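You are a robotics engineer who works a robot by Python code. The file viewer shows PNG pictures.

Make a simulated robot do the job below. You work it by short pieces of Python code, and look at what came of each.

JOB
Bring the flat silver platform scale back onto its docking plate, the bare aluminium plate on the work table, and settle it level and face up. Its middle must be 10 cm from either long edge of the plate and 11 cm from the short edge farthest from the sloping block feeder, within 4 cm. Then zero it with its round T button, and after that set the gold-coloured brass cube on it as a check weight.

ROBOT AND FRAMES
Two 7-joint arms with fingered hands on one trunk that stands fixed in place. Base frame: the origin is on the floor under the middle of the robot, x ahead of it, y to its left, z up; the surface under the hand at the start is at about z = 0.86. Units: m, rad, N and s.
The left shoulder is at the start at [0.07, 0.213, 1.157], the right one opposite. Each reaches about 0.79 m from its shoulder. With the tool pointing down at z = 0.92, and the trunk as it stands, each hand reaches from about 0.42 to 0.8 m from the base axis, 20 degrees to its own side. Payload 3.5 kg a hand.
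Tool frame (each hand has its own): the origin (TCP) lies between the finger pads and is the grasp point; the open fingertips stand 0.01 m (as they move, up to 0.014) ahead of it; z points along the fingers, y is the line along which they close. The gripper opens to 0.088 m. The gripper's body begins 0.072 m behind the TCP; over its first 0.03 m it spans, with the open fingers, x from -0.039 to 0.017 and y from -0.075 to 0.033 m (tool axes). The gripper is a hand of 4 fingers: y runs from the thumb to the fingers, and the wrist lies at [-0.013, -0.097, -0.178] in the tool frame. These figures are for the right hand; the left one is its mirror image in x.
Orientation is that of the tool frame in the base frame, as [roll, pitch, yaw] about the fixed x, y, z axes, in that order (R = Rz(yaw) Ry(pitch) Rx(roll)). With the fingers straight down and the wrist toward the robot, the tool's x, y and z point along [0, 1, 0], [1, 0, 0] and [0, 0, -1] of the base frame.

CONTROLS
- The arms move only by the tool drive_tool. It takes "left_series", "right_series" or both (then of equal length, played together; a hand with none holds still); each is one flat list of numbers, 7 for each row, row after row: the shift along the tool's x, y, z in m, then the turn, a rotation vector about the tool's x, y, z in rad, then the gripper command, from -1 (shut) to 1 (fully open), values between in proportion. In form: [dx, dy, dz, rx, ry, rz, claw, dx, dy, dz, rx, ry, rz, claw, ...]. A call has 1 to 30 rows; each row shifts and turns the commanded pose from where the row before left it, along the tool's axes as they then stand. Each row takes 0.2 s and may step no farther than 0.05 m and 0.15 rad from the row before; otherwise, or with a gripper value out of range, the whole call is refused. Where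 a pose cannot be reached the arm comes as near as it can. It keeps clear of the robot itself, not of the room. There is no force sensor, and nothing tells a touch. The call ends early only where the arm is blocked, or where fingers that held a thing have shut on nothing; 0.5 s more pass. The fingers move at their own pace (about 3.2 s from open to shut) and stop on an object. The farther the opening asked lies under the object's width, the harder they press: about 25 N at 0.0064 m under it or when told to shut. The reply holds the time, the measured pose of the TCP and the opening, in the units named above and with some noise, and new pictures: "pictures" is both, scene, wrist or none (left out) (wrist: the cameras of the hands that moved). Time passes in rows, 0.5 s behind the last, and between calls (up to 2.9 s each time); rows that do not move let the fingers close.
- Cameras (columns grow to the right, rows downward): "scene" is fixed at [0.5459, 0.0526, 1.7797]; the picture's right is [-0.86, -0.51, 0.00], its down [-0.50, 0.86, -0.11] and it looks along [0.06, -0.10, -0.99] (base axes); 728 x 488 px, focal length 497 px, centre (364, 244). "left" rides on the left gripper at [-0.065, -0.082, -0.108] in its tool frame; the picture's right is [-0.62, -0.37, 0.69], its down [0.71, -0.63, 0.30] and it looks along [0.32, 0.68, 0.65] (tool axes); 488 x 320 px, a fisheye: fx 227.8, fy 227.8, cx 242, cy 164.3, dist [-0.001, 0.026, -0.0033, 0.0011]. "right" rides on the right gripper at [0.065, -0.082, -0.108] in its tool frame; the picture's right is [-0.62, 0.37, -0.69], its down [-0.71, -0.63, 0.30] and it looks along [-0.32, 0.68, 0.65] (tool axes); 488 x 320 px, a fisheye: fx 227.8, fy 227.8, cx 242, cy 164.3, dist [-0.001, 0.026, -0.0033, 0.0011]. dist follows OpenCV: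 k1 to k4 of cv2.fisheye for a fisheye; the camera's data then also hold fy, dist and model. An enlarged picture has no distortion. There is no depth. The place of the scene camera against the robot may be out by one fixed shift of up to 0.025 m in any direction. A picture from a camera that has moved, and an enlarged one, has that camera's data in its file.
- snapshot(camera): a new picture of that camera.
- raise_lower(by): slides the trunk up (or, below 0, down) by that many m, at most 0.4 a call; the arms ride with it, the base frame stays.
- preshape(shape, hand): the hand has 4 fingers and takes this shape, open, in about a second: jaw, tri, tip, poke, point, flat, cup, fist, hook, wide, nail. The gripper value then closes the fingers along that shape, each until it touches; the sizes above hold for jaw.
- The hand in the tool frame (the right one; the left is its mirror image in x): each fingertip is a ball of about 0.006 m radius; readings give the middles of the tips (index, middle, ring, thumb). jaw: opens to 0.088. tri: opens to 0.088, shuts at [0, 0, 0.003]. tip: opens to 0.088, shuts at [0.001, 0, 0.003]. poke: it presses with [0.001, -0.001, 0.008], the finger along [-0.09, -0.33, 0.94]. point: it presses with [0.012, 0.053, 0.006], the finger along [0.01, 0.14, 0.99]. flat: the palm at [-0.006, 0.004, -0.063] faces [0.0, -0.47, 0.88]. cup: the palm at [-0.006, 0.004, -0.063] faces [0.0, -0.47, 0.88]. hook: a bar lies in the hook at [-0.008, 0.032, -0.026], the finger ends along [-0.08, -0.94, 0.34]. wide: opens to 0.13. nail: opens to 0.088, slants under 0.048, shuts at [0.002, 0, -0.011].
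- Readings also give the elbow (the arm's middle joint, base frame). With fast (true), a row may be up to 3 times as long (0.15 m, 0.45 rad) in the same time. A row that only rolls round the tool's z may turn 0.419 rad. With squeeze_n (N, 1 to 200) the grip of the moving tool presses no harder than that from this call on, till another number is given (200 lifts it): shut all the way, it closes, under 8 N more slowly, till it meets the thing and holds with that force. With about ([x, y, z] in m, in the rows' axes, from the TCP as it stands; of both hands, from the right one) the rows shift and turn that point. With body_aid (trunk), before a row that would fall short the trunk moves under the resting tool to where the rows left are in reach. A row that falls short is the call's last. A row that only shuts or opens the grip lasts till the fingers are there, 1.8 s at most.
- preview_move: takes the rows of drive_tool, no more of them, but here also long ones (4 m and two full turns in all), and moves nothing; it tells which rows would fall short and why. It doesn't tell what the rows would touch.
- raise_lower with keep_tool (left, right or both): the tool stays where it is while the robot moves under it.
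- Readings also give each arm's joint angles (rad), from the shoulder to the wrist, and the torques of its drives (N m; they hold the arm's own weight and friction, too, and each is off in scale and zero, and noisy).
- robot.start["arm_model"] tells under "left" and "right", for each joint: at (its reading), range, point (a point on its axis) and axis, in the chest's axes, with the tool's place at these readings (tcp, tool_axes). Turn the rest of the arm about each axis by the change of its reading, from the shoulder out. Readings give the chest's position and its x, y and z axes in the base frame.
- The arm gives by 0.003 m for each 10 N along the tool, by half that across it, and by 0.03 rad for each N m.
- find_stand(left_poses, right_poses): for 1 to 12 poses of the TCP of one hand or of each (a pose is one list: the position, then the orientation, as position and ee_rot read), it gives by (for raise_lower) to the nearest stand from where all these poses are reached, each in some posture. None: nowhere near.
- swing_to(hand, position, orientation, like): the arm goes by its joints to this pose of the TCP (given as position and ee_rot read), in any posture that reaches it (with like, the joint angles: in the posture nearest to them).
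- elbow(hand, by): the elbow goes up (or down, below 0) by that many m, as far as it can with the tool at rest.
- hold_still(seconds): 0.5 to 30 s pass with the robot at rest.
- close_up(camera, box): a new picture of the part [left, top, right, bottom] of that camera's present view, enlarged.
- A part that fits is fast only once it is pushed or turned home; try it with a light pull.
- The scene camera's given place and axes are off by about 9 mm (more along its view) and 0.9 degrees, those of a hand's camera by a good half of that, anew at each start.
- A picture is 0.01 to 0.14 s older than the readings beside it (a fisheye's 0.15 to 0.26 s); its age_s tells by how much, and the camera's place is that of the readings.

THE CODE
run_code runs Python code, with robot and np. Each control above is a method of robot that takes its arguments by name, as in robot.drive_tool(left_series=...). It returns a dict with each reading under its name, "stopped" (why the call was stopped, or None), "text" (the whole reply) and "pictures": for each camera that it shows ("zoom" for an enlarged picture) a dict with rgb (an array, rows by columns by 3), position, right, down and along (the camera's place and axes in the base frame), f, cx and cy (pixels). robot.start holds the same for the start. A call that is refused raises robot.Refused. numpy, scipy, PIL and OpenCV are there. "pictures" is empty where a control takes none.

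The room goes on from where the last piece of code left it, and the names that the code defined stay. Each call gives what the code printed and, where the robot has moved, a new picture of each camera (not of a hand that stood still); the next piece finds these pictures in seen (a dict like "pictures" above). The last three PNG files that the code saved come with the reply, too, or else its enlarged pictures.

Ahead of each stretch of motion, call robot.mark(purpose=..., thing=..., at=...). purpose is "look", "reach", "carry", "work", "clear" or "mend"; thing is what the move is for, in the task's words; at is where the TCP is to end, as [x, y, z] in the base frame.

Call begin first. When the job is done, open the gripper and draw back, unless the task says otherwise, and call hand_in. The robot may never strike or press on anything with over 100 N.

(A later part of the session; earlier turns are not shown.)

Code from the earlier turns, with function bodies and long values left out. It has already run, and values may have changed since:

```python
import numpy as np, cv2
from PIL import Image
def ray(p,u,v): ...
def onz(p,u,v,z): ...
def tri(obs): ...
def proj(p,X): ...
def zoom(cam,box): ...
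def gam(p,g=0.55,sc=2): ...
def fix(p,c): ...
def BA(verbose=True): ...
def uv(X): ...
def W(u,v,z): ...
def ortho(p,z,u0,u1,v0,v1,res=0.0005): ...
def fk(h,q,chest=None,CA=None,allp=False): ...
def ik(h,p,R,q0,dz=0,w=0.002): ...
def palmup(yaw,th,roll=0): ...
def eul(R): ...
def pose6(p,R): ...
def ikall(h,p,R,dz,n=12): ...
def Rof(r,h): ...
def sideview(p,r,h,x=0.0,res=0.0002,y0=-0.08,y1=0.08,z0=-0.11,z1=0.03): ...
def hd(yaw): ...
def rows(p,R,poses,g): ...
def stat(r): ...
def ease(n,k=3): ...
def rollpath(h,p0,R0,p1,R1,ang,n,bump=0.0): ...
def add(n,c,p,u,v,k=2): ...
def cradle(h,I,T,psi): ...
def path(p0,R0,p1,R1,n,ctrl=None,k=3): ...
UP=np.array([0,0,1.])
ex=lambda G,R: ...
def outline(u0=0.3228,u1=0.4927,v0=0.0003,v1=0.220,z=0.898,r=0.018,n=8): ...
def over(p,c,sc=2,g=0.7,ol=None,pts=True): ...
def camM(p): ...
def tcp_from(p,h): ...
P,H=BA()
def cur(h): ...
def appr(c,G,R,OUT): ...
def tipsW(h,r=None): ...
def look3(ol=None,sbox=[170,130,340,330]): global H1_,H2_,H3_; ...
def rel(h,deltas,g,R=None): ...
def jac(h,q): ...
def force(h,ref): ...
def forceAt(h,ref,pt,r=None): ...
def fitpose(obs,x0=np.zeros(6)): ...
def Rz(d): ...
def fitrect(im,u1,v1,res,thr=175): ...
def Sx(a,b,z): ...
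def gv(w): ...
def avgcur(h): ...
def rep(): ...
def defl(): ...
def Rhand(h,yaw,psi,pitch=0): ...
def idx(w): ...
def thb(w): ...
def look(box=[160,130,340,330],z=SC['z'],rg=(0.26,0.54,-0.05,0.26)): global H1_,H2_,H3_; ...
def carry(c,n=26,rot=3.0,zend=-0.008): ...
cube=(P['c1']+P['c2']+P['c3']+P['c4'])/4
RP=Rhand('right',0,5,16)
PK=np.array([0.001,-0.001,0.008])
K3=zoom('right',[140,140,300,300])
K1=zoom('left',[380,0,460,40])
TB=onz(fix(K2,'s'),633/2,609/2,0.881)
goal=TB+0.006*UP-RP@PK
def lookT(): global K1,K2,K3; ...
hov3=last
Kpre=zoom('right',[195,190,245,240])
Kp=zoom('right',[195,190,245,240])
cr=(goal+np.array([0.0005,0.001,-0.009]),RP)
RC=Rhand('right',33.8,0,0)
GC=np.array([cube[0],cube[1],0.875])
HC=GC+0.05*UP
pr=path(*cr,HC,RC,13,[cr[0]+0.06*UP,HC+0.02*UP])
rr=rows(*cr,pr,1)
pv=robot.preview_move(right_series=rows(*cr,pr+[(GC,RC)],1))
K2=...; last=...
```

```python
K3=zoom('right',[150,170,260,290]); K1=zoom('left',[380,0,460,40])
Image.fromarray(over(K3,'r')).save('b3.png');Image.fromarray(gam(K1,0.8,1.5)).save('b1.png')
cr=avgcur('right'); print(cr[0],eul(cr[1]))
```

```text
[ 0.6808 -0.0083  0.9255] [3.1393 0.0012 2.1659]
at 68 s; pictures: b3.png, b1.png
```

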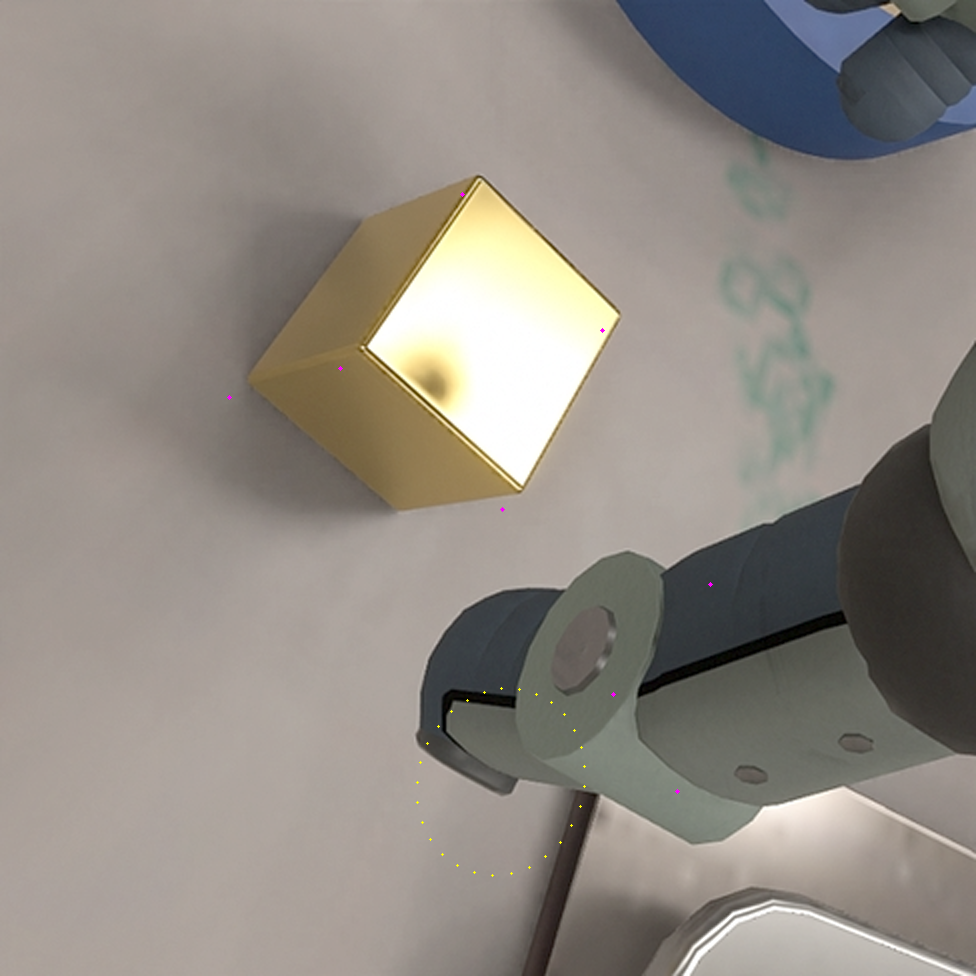

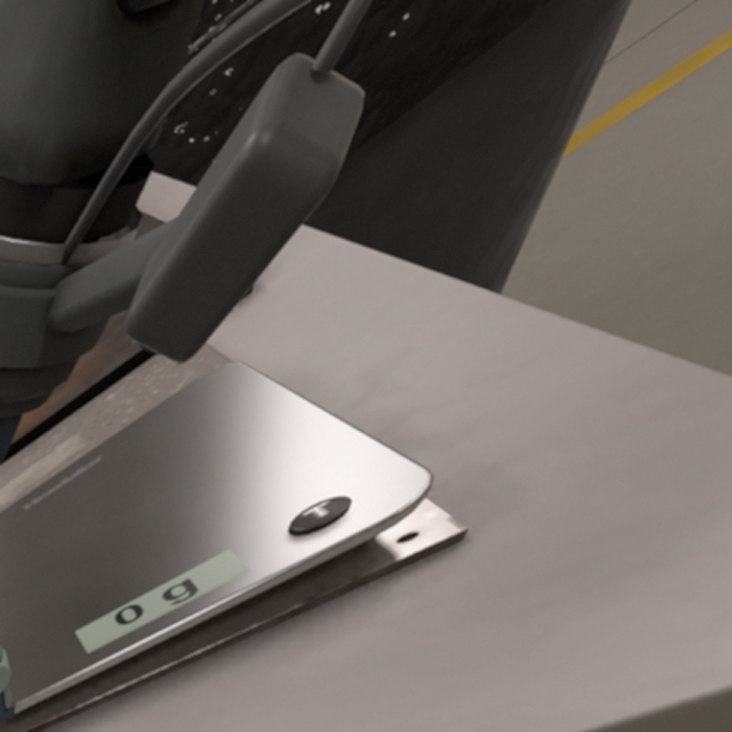

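```python
cs=np.mean([onz(fix(K3,'r'),u/2,v/2,0.8825) for u,v in[(480,176),(620,316),(521,492),(361,348)]],0); print(cs-cube)
GC2=GC+0.6*(cs-cube)*[1,1,0]
pr=path(HC,RC,GC2,RC,9,k=3)
robot.mark(purpose='reach',thing='brass cube',at=[float(x) for x in GC2])
rr=rows(HC,RC,pr,[gv(w) for w in np.linspace(0.082,0.040,9)])+[0,0,0,0,0,0,-1]
last=robot.drive_tool(right_series=rr,squeeze_n=10); rep()
K3=zoom('right',[170,130,310,270]); K1=zoom('left',[315,20,385,90])
Image.fromarray(gam(K3,.7,1.5)).save('b3.png');Image.fromarray(gam(K1,0.8,1.5)).save('b1.png')
```

```text
[0.0031 0.001  0.    ]
clock: 72.2
left_position: [0.5503, 0.2217, 1.0008]
left_ee_rot: [-3.134, 0.177, 1.4]
left_gripper_width: 0.0797
left_shape: tip
left_fingertips: [[-0.0004, 0.0445, 0.0036], [0.0078, -0.0021, -0.04], [0.0212, -0.0064, -0.0471], [0.001, -0.0452, 0.0018]]
left_joint angles: [2.534, 0.773, 0.782, 1.751, 0.792, -0.29, -0.641]
left_joint torques: [10.99, -4.51, 5.9, -1.71, -0.69, 0.27, 0.02]
left_elbow: [0.2156, 0.4056, 1.2272]
right_position: [0.6824, -0.0068, 0.8752]
right_ee_rot: [3.139, 0.001, 2.167]
right_gripper_width: 0.0182
right_shape: tri
right_fingertips: [[0.0077, 0.0131, 0.0039], [-0.0077, 0.0132, 0.003], [-0.0212, -0.0059, -0.0498], [-0.0007, -0.0203, 0.0025]]
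right_joint angles: [1.986, -0.063, 0.529, 0.913, 0.211, -0.487, -0.616]
right_joint torques: [17.24, 1.43, 2.33, -5.26, -0.59, 0.36, 0.06]
right_elbow: [0.3467, -0.1792, 1.1519]
right joints allow a turn about the tool's z of: [0.873, -0.524]
trunk travel left (down, up): [-0.62, 0.22]
chest position: [0.0026, 0.0015, 1.0562]
chest axes: [[1.0, 0.0, -0.0039], [0.0, 1.0, -0.0011], [0.0039, 0.0011, 1.0]]
left index [ 0.2182 -0.3777  0.997 ] thumb [ 0.1682 -0.4521  0.9992]
right index [ 0.1392 -0.1649  0.8713] thumb [ 0.1048 -0.163   0.8726]
at 72 s; pictures: scene, right, b3.png, b1.png
```

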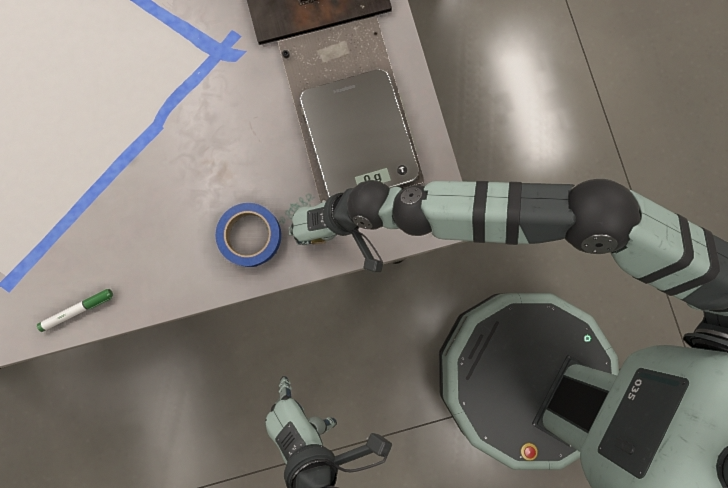

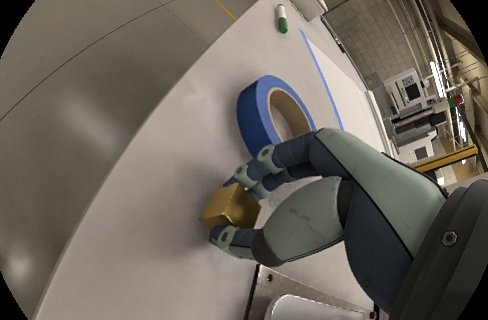

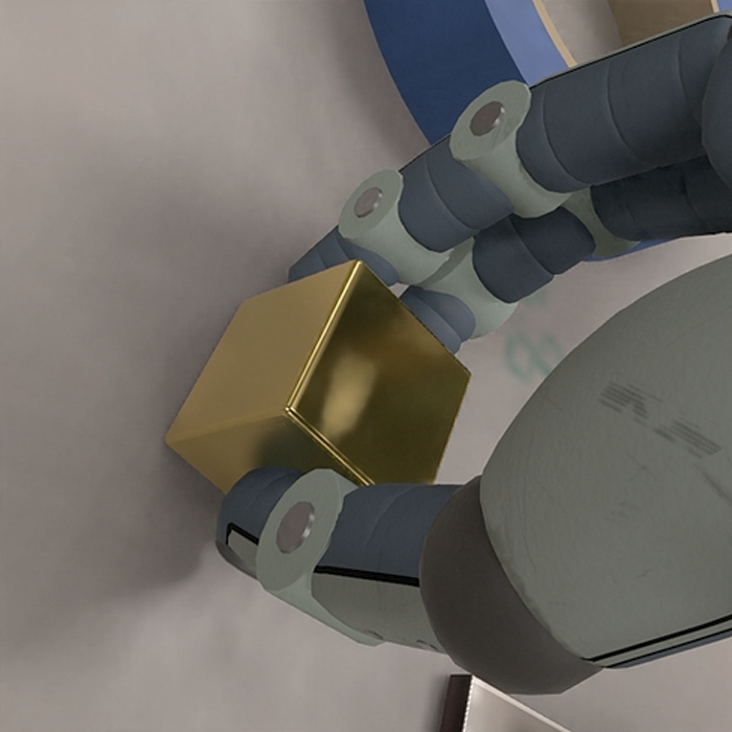

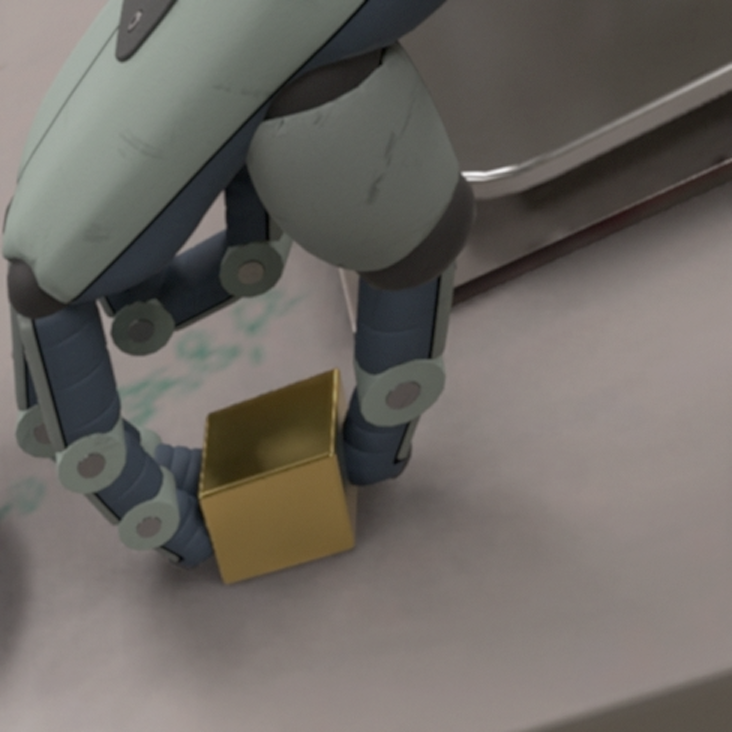

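```python
RC2=Rhand('right',18,0,0); PC=np.array([0.712,-0.205,0.8975])
pr=path(GC2,RC,PC+0.006*UP,RC2,16,[GC2+0.10*UP,PC+0.07*UP],k=4)+[(PC+0.003*UP,RC2),(PC+0.001*UP,RC2),(PC,RC2)]
print([uv(p).round(3).tolist() for p,_ in pr[:9]])
robot.mark(purpose='carry',thing='brass cube',at=[float(x) for x in PC])
last=robot.drive_tool(right_series=rows(GC2,RC,pr,-1)); rep()
K3=zoom('right',[170,130,310,270]); K1=zoom('left',[345,0,425,35])
Image.fromarray(gam(K3,.7,1.5)).save('b3.png');Image.fromarray(gam(K1,0.8,2)).save('b1.png')
```

```text
[[0.284, 0.076, 0.881], [0.283, 0.078, 0.891], [0.28, 0.082, 0.905], [0.273, 0.092, 0.921], [0.263, 0.105, 0.933], [0.252, 0.12, 0.942], [0.239, 0.138, 0.948], [0.225, 0.156, 0.951], [0.211, 0.175, 0.951]]
clock: 76.9
left_position: [0.5496, 0.2199, 1.0001]
left_ee_rot: [-3.134, 0.175, 1.4]
left_gripper_width: 0.0797
left_shape: tip
left_fingertips: [[-0.0004, 0.0445, 0.0036], [0.0078, -0.0021, -0.04], [0.0212, -0.0064, -0.0471], [0.001, -0.0452, 0.0018]]
left_joint angles: [2.534, 0.775, 0.78, 1.751, 0.792, -0.288, -0.641]
left_joint torques: [10.87, -4.89, 5.91, -1.82, -0.68, 0.27, 0.03]
left_elbow: [0.2158, 0.405, 1.2297]
right_position: [0.7131, -0.2035, 0.8982]
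right_ee_rot: [-3.137, 0.005, 1.893]
right_gripper_width: 0.0182
right_shape: tri
right_fingertips: [[0.0069, 0.0127, 0.0032], [-0.0077, 0.0132, 0.003], [-0.0207, -0.0029, -0.0553], [-0.0007, -0.0203, 0.0025]]
right_joint angles: [2.03, 0.243, 0.456, 0.904, 0.269, -0.539, -0.7]
right_joint torques: [17.87, -1.7, 2.58, -5.31, -0.59, 0.41, 0.08]
right_elbow: [0.3425, -0.2734, 1.1622]
right joints allow a turn about the tool's z of: [1.047, -0.524]
trunk travel left (down, up): [-0.62, 0.22]
chest position: [0.0047, 0.0003, 1.0567]
chest axes: [[1.0, 0.0, -0.004], [0.0, 1.0, -0.0004], [0.004, 0.0004, 1.0]]
left index [ 0.2165 -0.3769  0.9963] thumb [ 0.1664 -0.4513  0.9985]
right index [0.0215 0.0002 0.8949] thumb [-0.0114 -0.0078  0.8958]
at 77 s; pictures: scene, right, b3.png, b1.png
```

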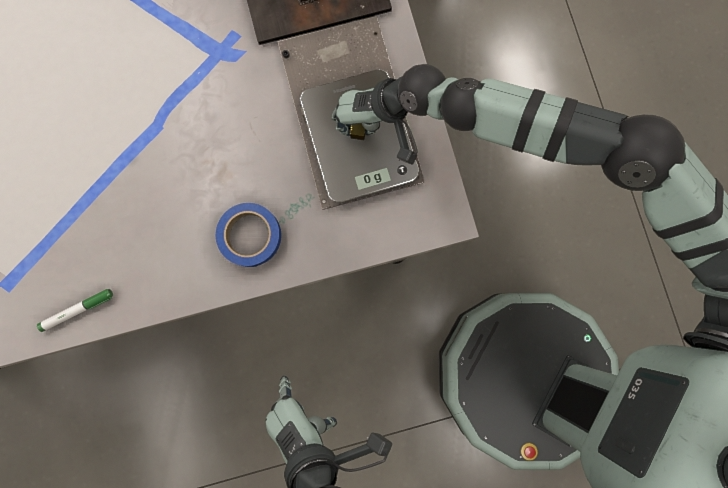

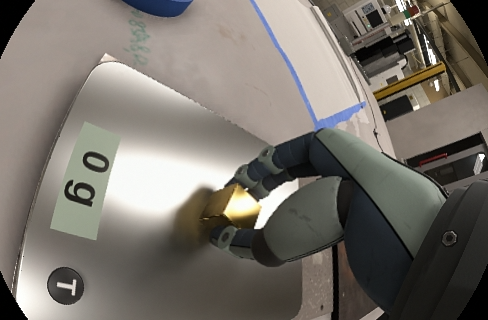

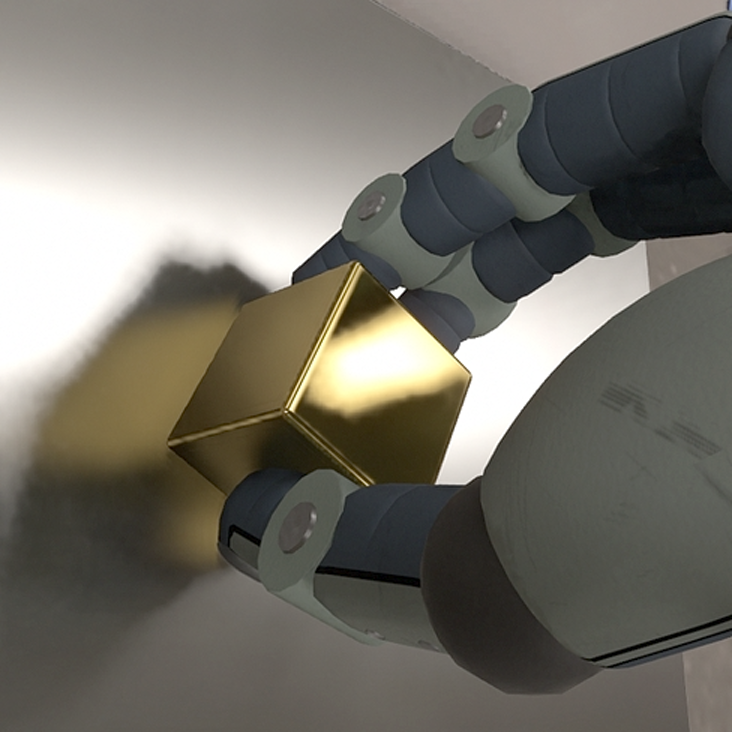

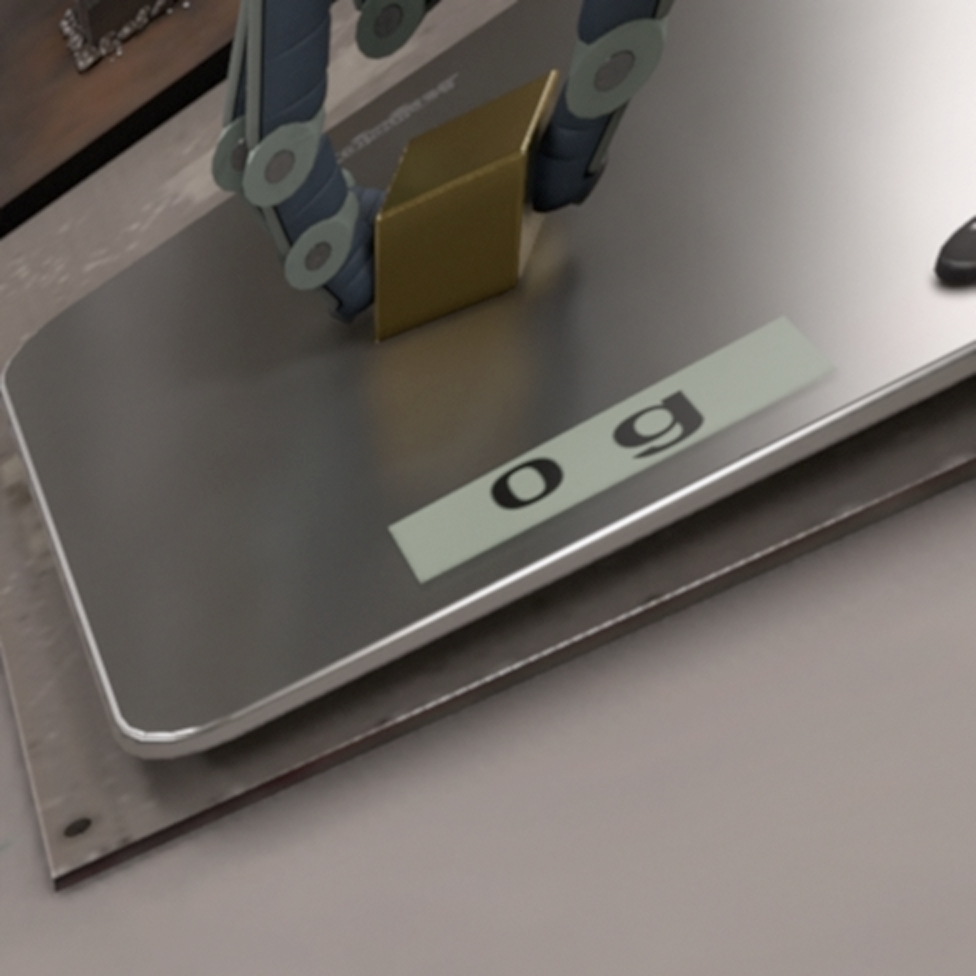

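```python
robot.mark(purpose='carry',thing='brass cube',at=[float(x) for x in PC-0.0018*UP])
last=robot.drive_tool(right_series=rel('right',[-0.001*UP,-0.0008*UP],-1,RC2)); print(last['right_position'],last['right_joint torques'])
K1=zoom('left',[345,0,425,35]); Image.fromarray(gam(K1,0.8,1)).save('b1.png')
robot.mark(purpose='clear',thing='brass cube',at=[float(x) for x in PC-0.0018*UP])
last=robot.drive_tool(right_series=[0,0,0,0,0,0,gv(0.055)]); rep()
K3=zoom('right',[170,130,310,270]); K1=zoom('left',[345,0,425,35])
Image.fromarray(gam(K3,.7,1.5)).save('b3.png');Image.fromarray(gam(K1,0.8,1.5)).save('b2.png')
```

```text
[0.7131, -0.2034, 0.8986] [18.15, -1.0, 2.58, -4.73, -0.7, 0.44, 0.09]
clock: 79.2
left_position: [0.5495, 0.22, 1.0001]
left_ee_rot: [-3.134, 0.175, 1.4]
left_gripper_width: 0.0797
left_shape: tip
left_fingertips: [[-0.0004, 0.0445, 0.0036], [0.0078, -0.0021, -0.04], [0.0212, -0.0064, -0.0471], [0.001, -0.0452, 0.0018]]
left_joint angles: [2.534, 0.773, 0.78, 1.751, 0.792, -0.288, -0.641]
left_joint torques: [10.92, -4.73, 5.84, -1.75, -0.68, 0.27, 0.0]
left_elbow: [0.2158, 0.405, 1.2297]
right_position: [0.7133, -0.203, 0.8969]
right_ee_rot: [-3.139, 0.005, 1.893]
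right_gripper_width: 0.0562
right_shape: tri
right_fingertips: [[0.0077, 0.0334, 0.0035], [-0.0079, 0.0335, 0.003], [-0.0211, -0.0066, -0.0475], [-0.0008, -0.0351, 0.0027]]
right_joint angles: [2.026, 0.241, 0.456, 0.901, 0.267, -0.538, -0.7]
right_joint torques: [16.92, -1.16, 2.3, -5.11, -0.56, 0.33, 0.05]
right_elbow: [0.3431, -0.2719, 1.1559]
right joints allow a turn about the tool's z of: [1.047, -0.524]
trunk travel left (down, up): [-0.62, 0.22]
chest position: [0.0045, 0.0004, 1.0567]
chest axes: [[1.0, 0.0, -0.0038], [0.0, 1.0, -0.0004], [0.0038, 0.0004, 1.0]]
left index [ 0.2165 -0.377   0.9963] thumb [ 0.1664 -0.4515  0.9985]
right index [0.0409 0.0086 0.8933] thumb [-0.0241 -0.0146  0.8943]
at 79 s; pictures: scene, right, b1.png, b3.png, b2.png
```

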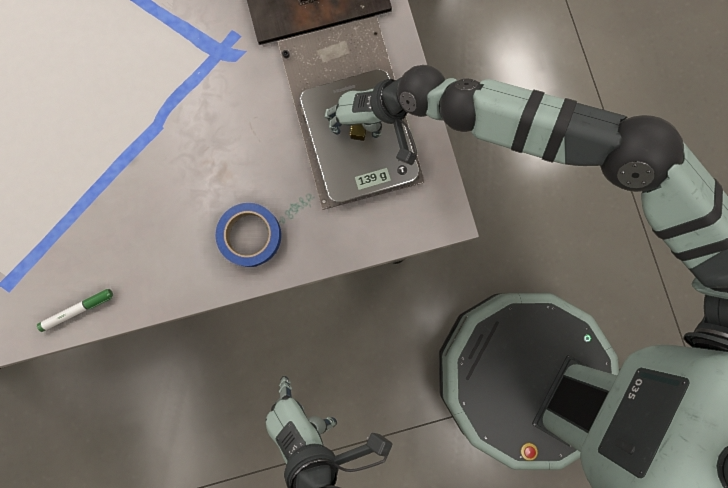

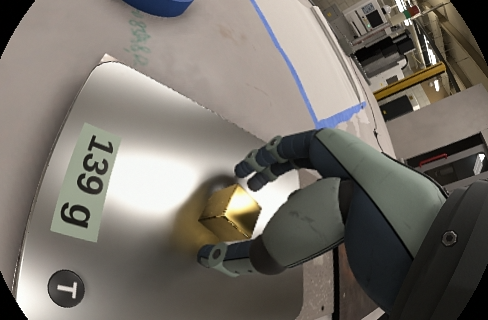

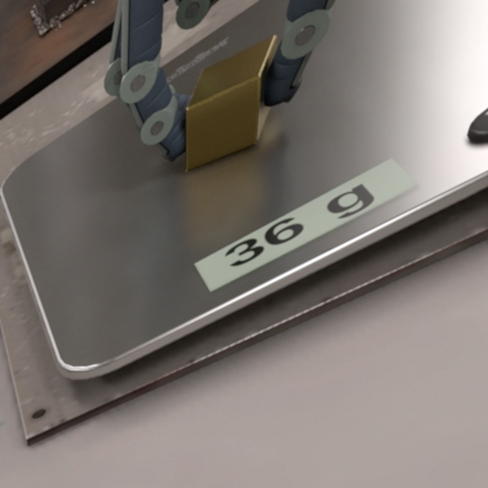

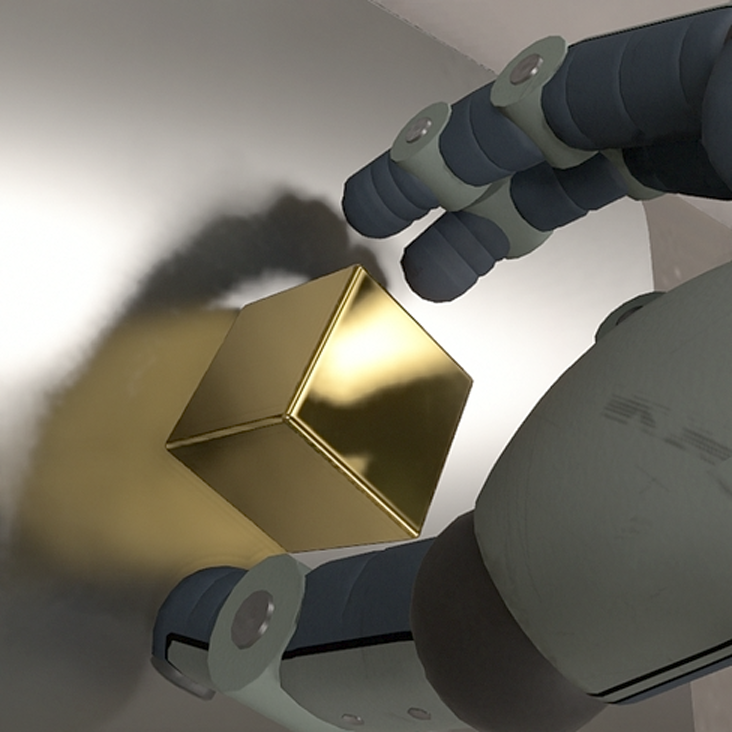

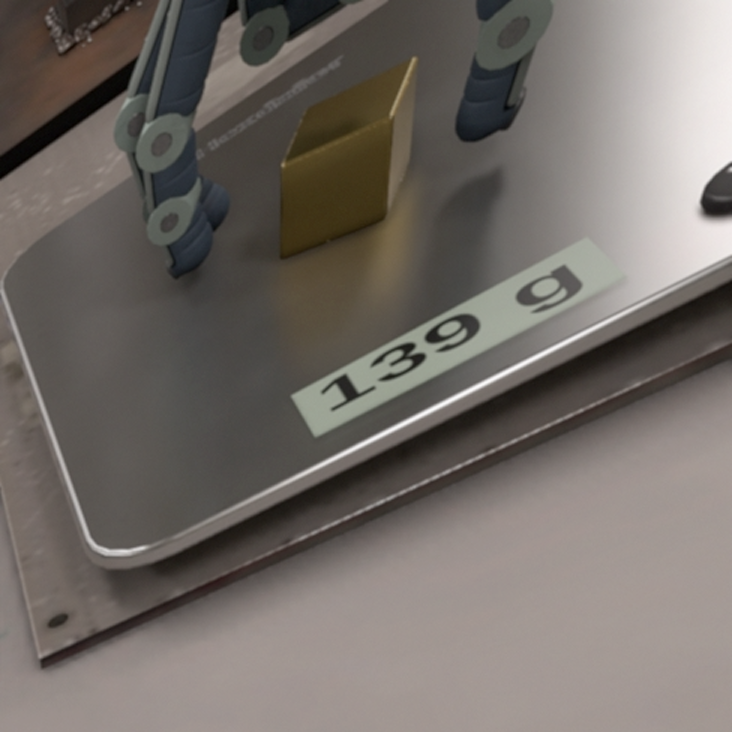

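```python
p0=PC-0.0018*UP; RH=np.array([0.55,-0.27,1.04]); RRH=Rhand('right',5,0,0)
pr=path(p0,RC2,RH,RRH,12,[p0+0.13*UP],k=3)
robot.mark(purpose='clear',thing='brass cube',at=[float(x) for x in RH])
last=robot.drive_tool(right_series=rows(p0,RC2,pr,1),squeeze_n=200); print(last['right_position'],last['stopped'])
K2=zoom('scene',[200,10,470,280]); im=ortho(fix(K2,'s'),0.880,0.03,0.48,0.02,0.40,0.0004); Image.fromarray(im).save('b1.png')
K3=zoom('scene',[280,50,440,215]); Image.fromarray(gam(K3,0.9,2)).save('b2.png')
K1=zoom('right',[110,20,270,170]); Image.fromarray(gam(K1,0.8,2)).save('b3.png')
```

```text
[0.5522, -0.269, 1.0417] None
at 82 s; pictures: scene, right, b1.png, b2.png, b3.png
```

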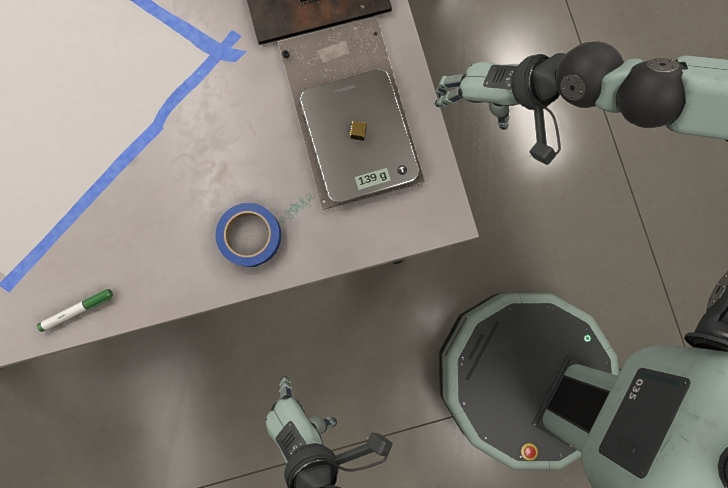

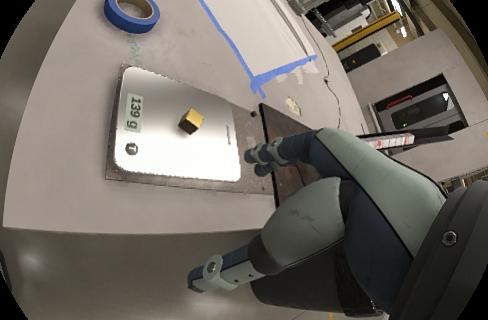

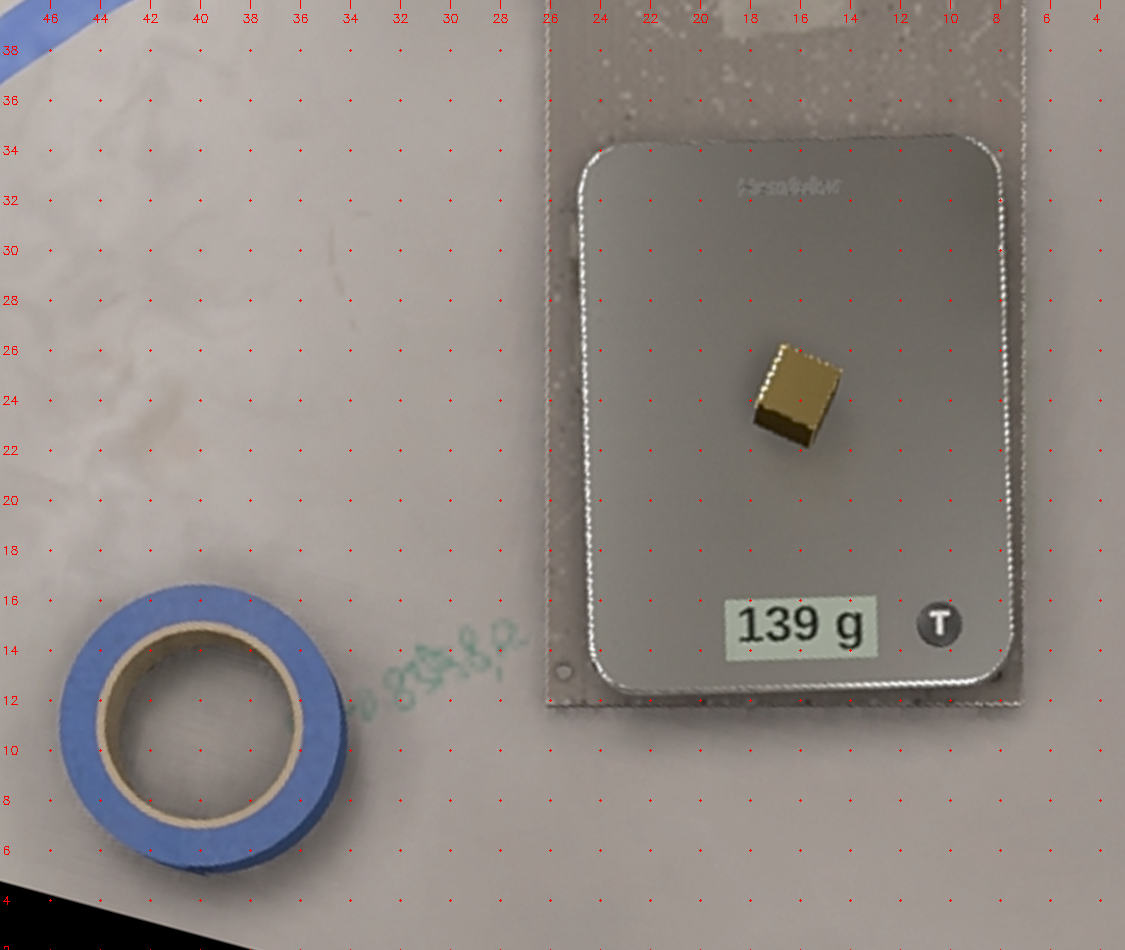

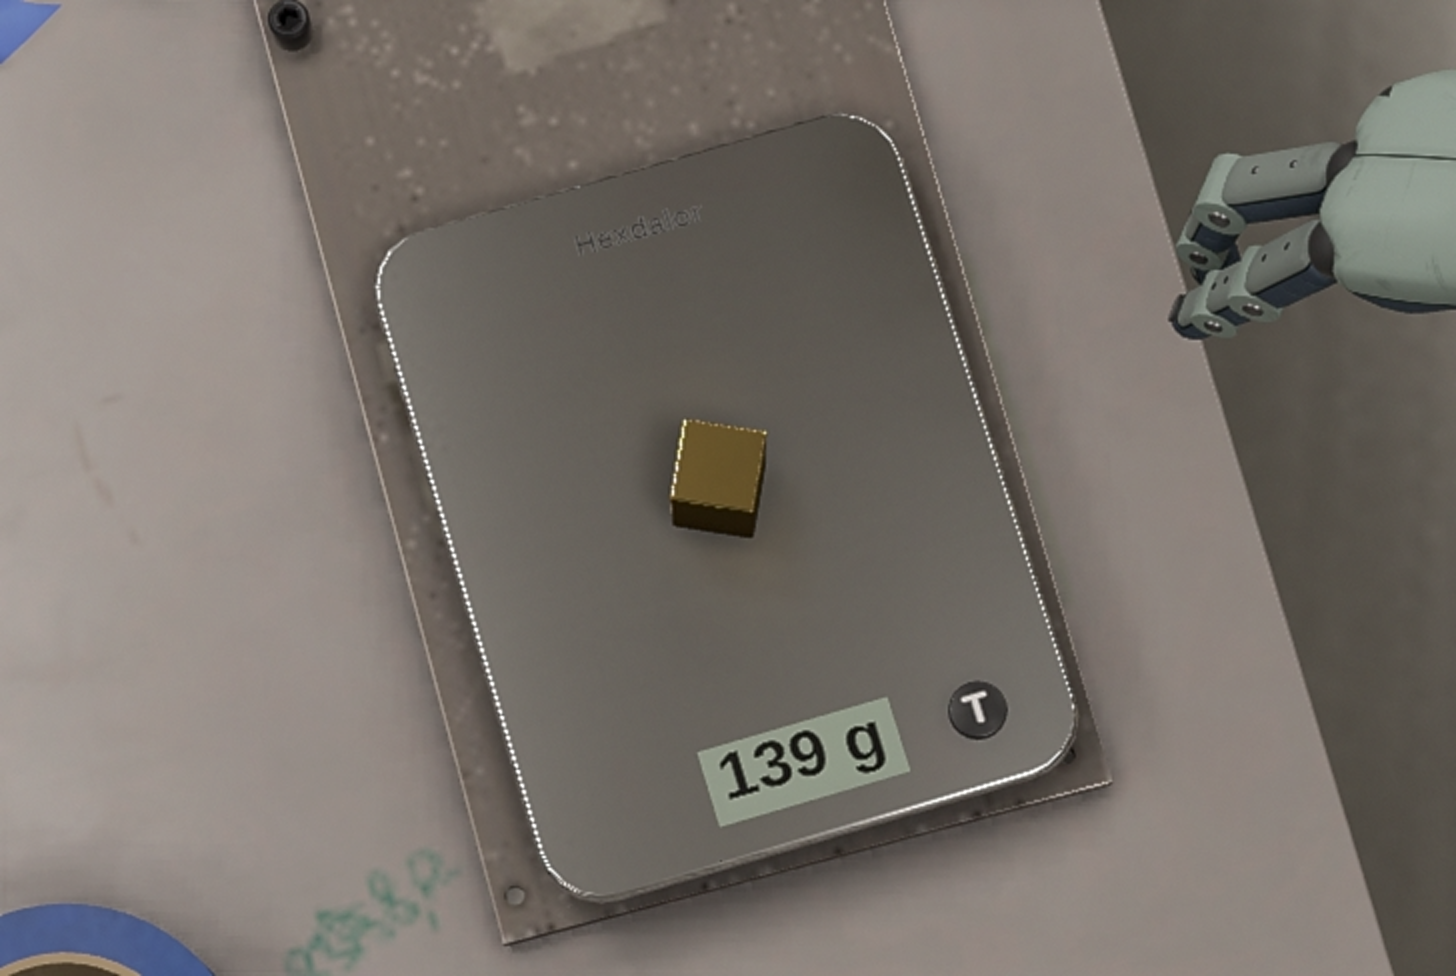

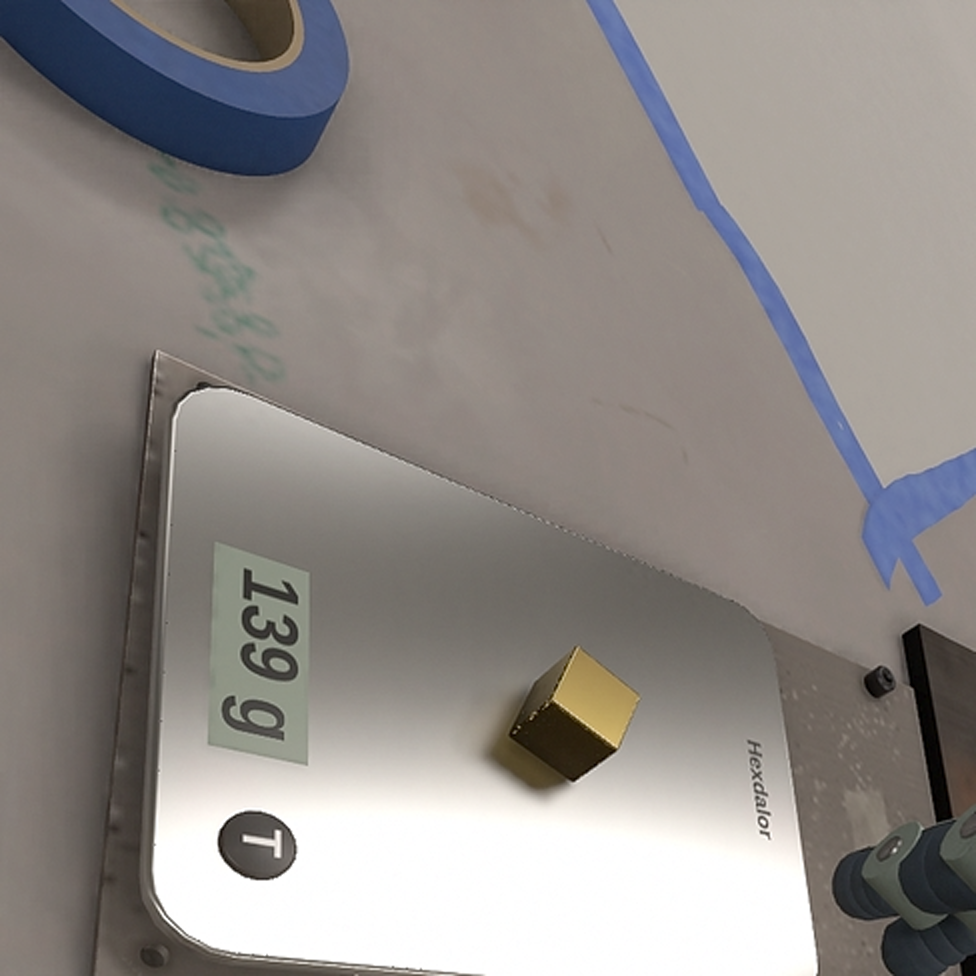

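Request:
hand_in()

```text
Handed in.
```

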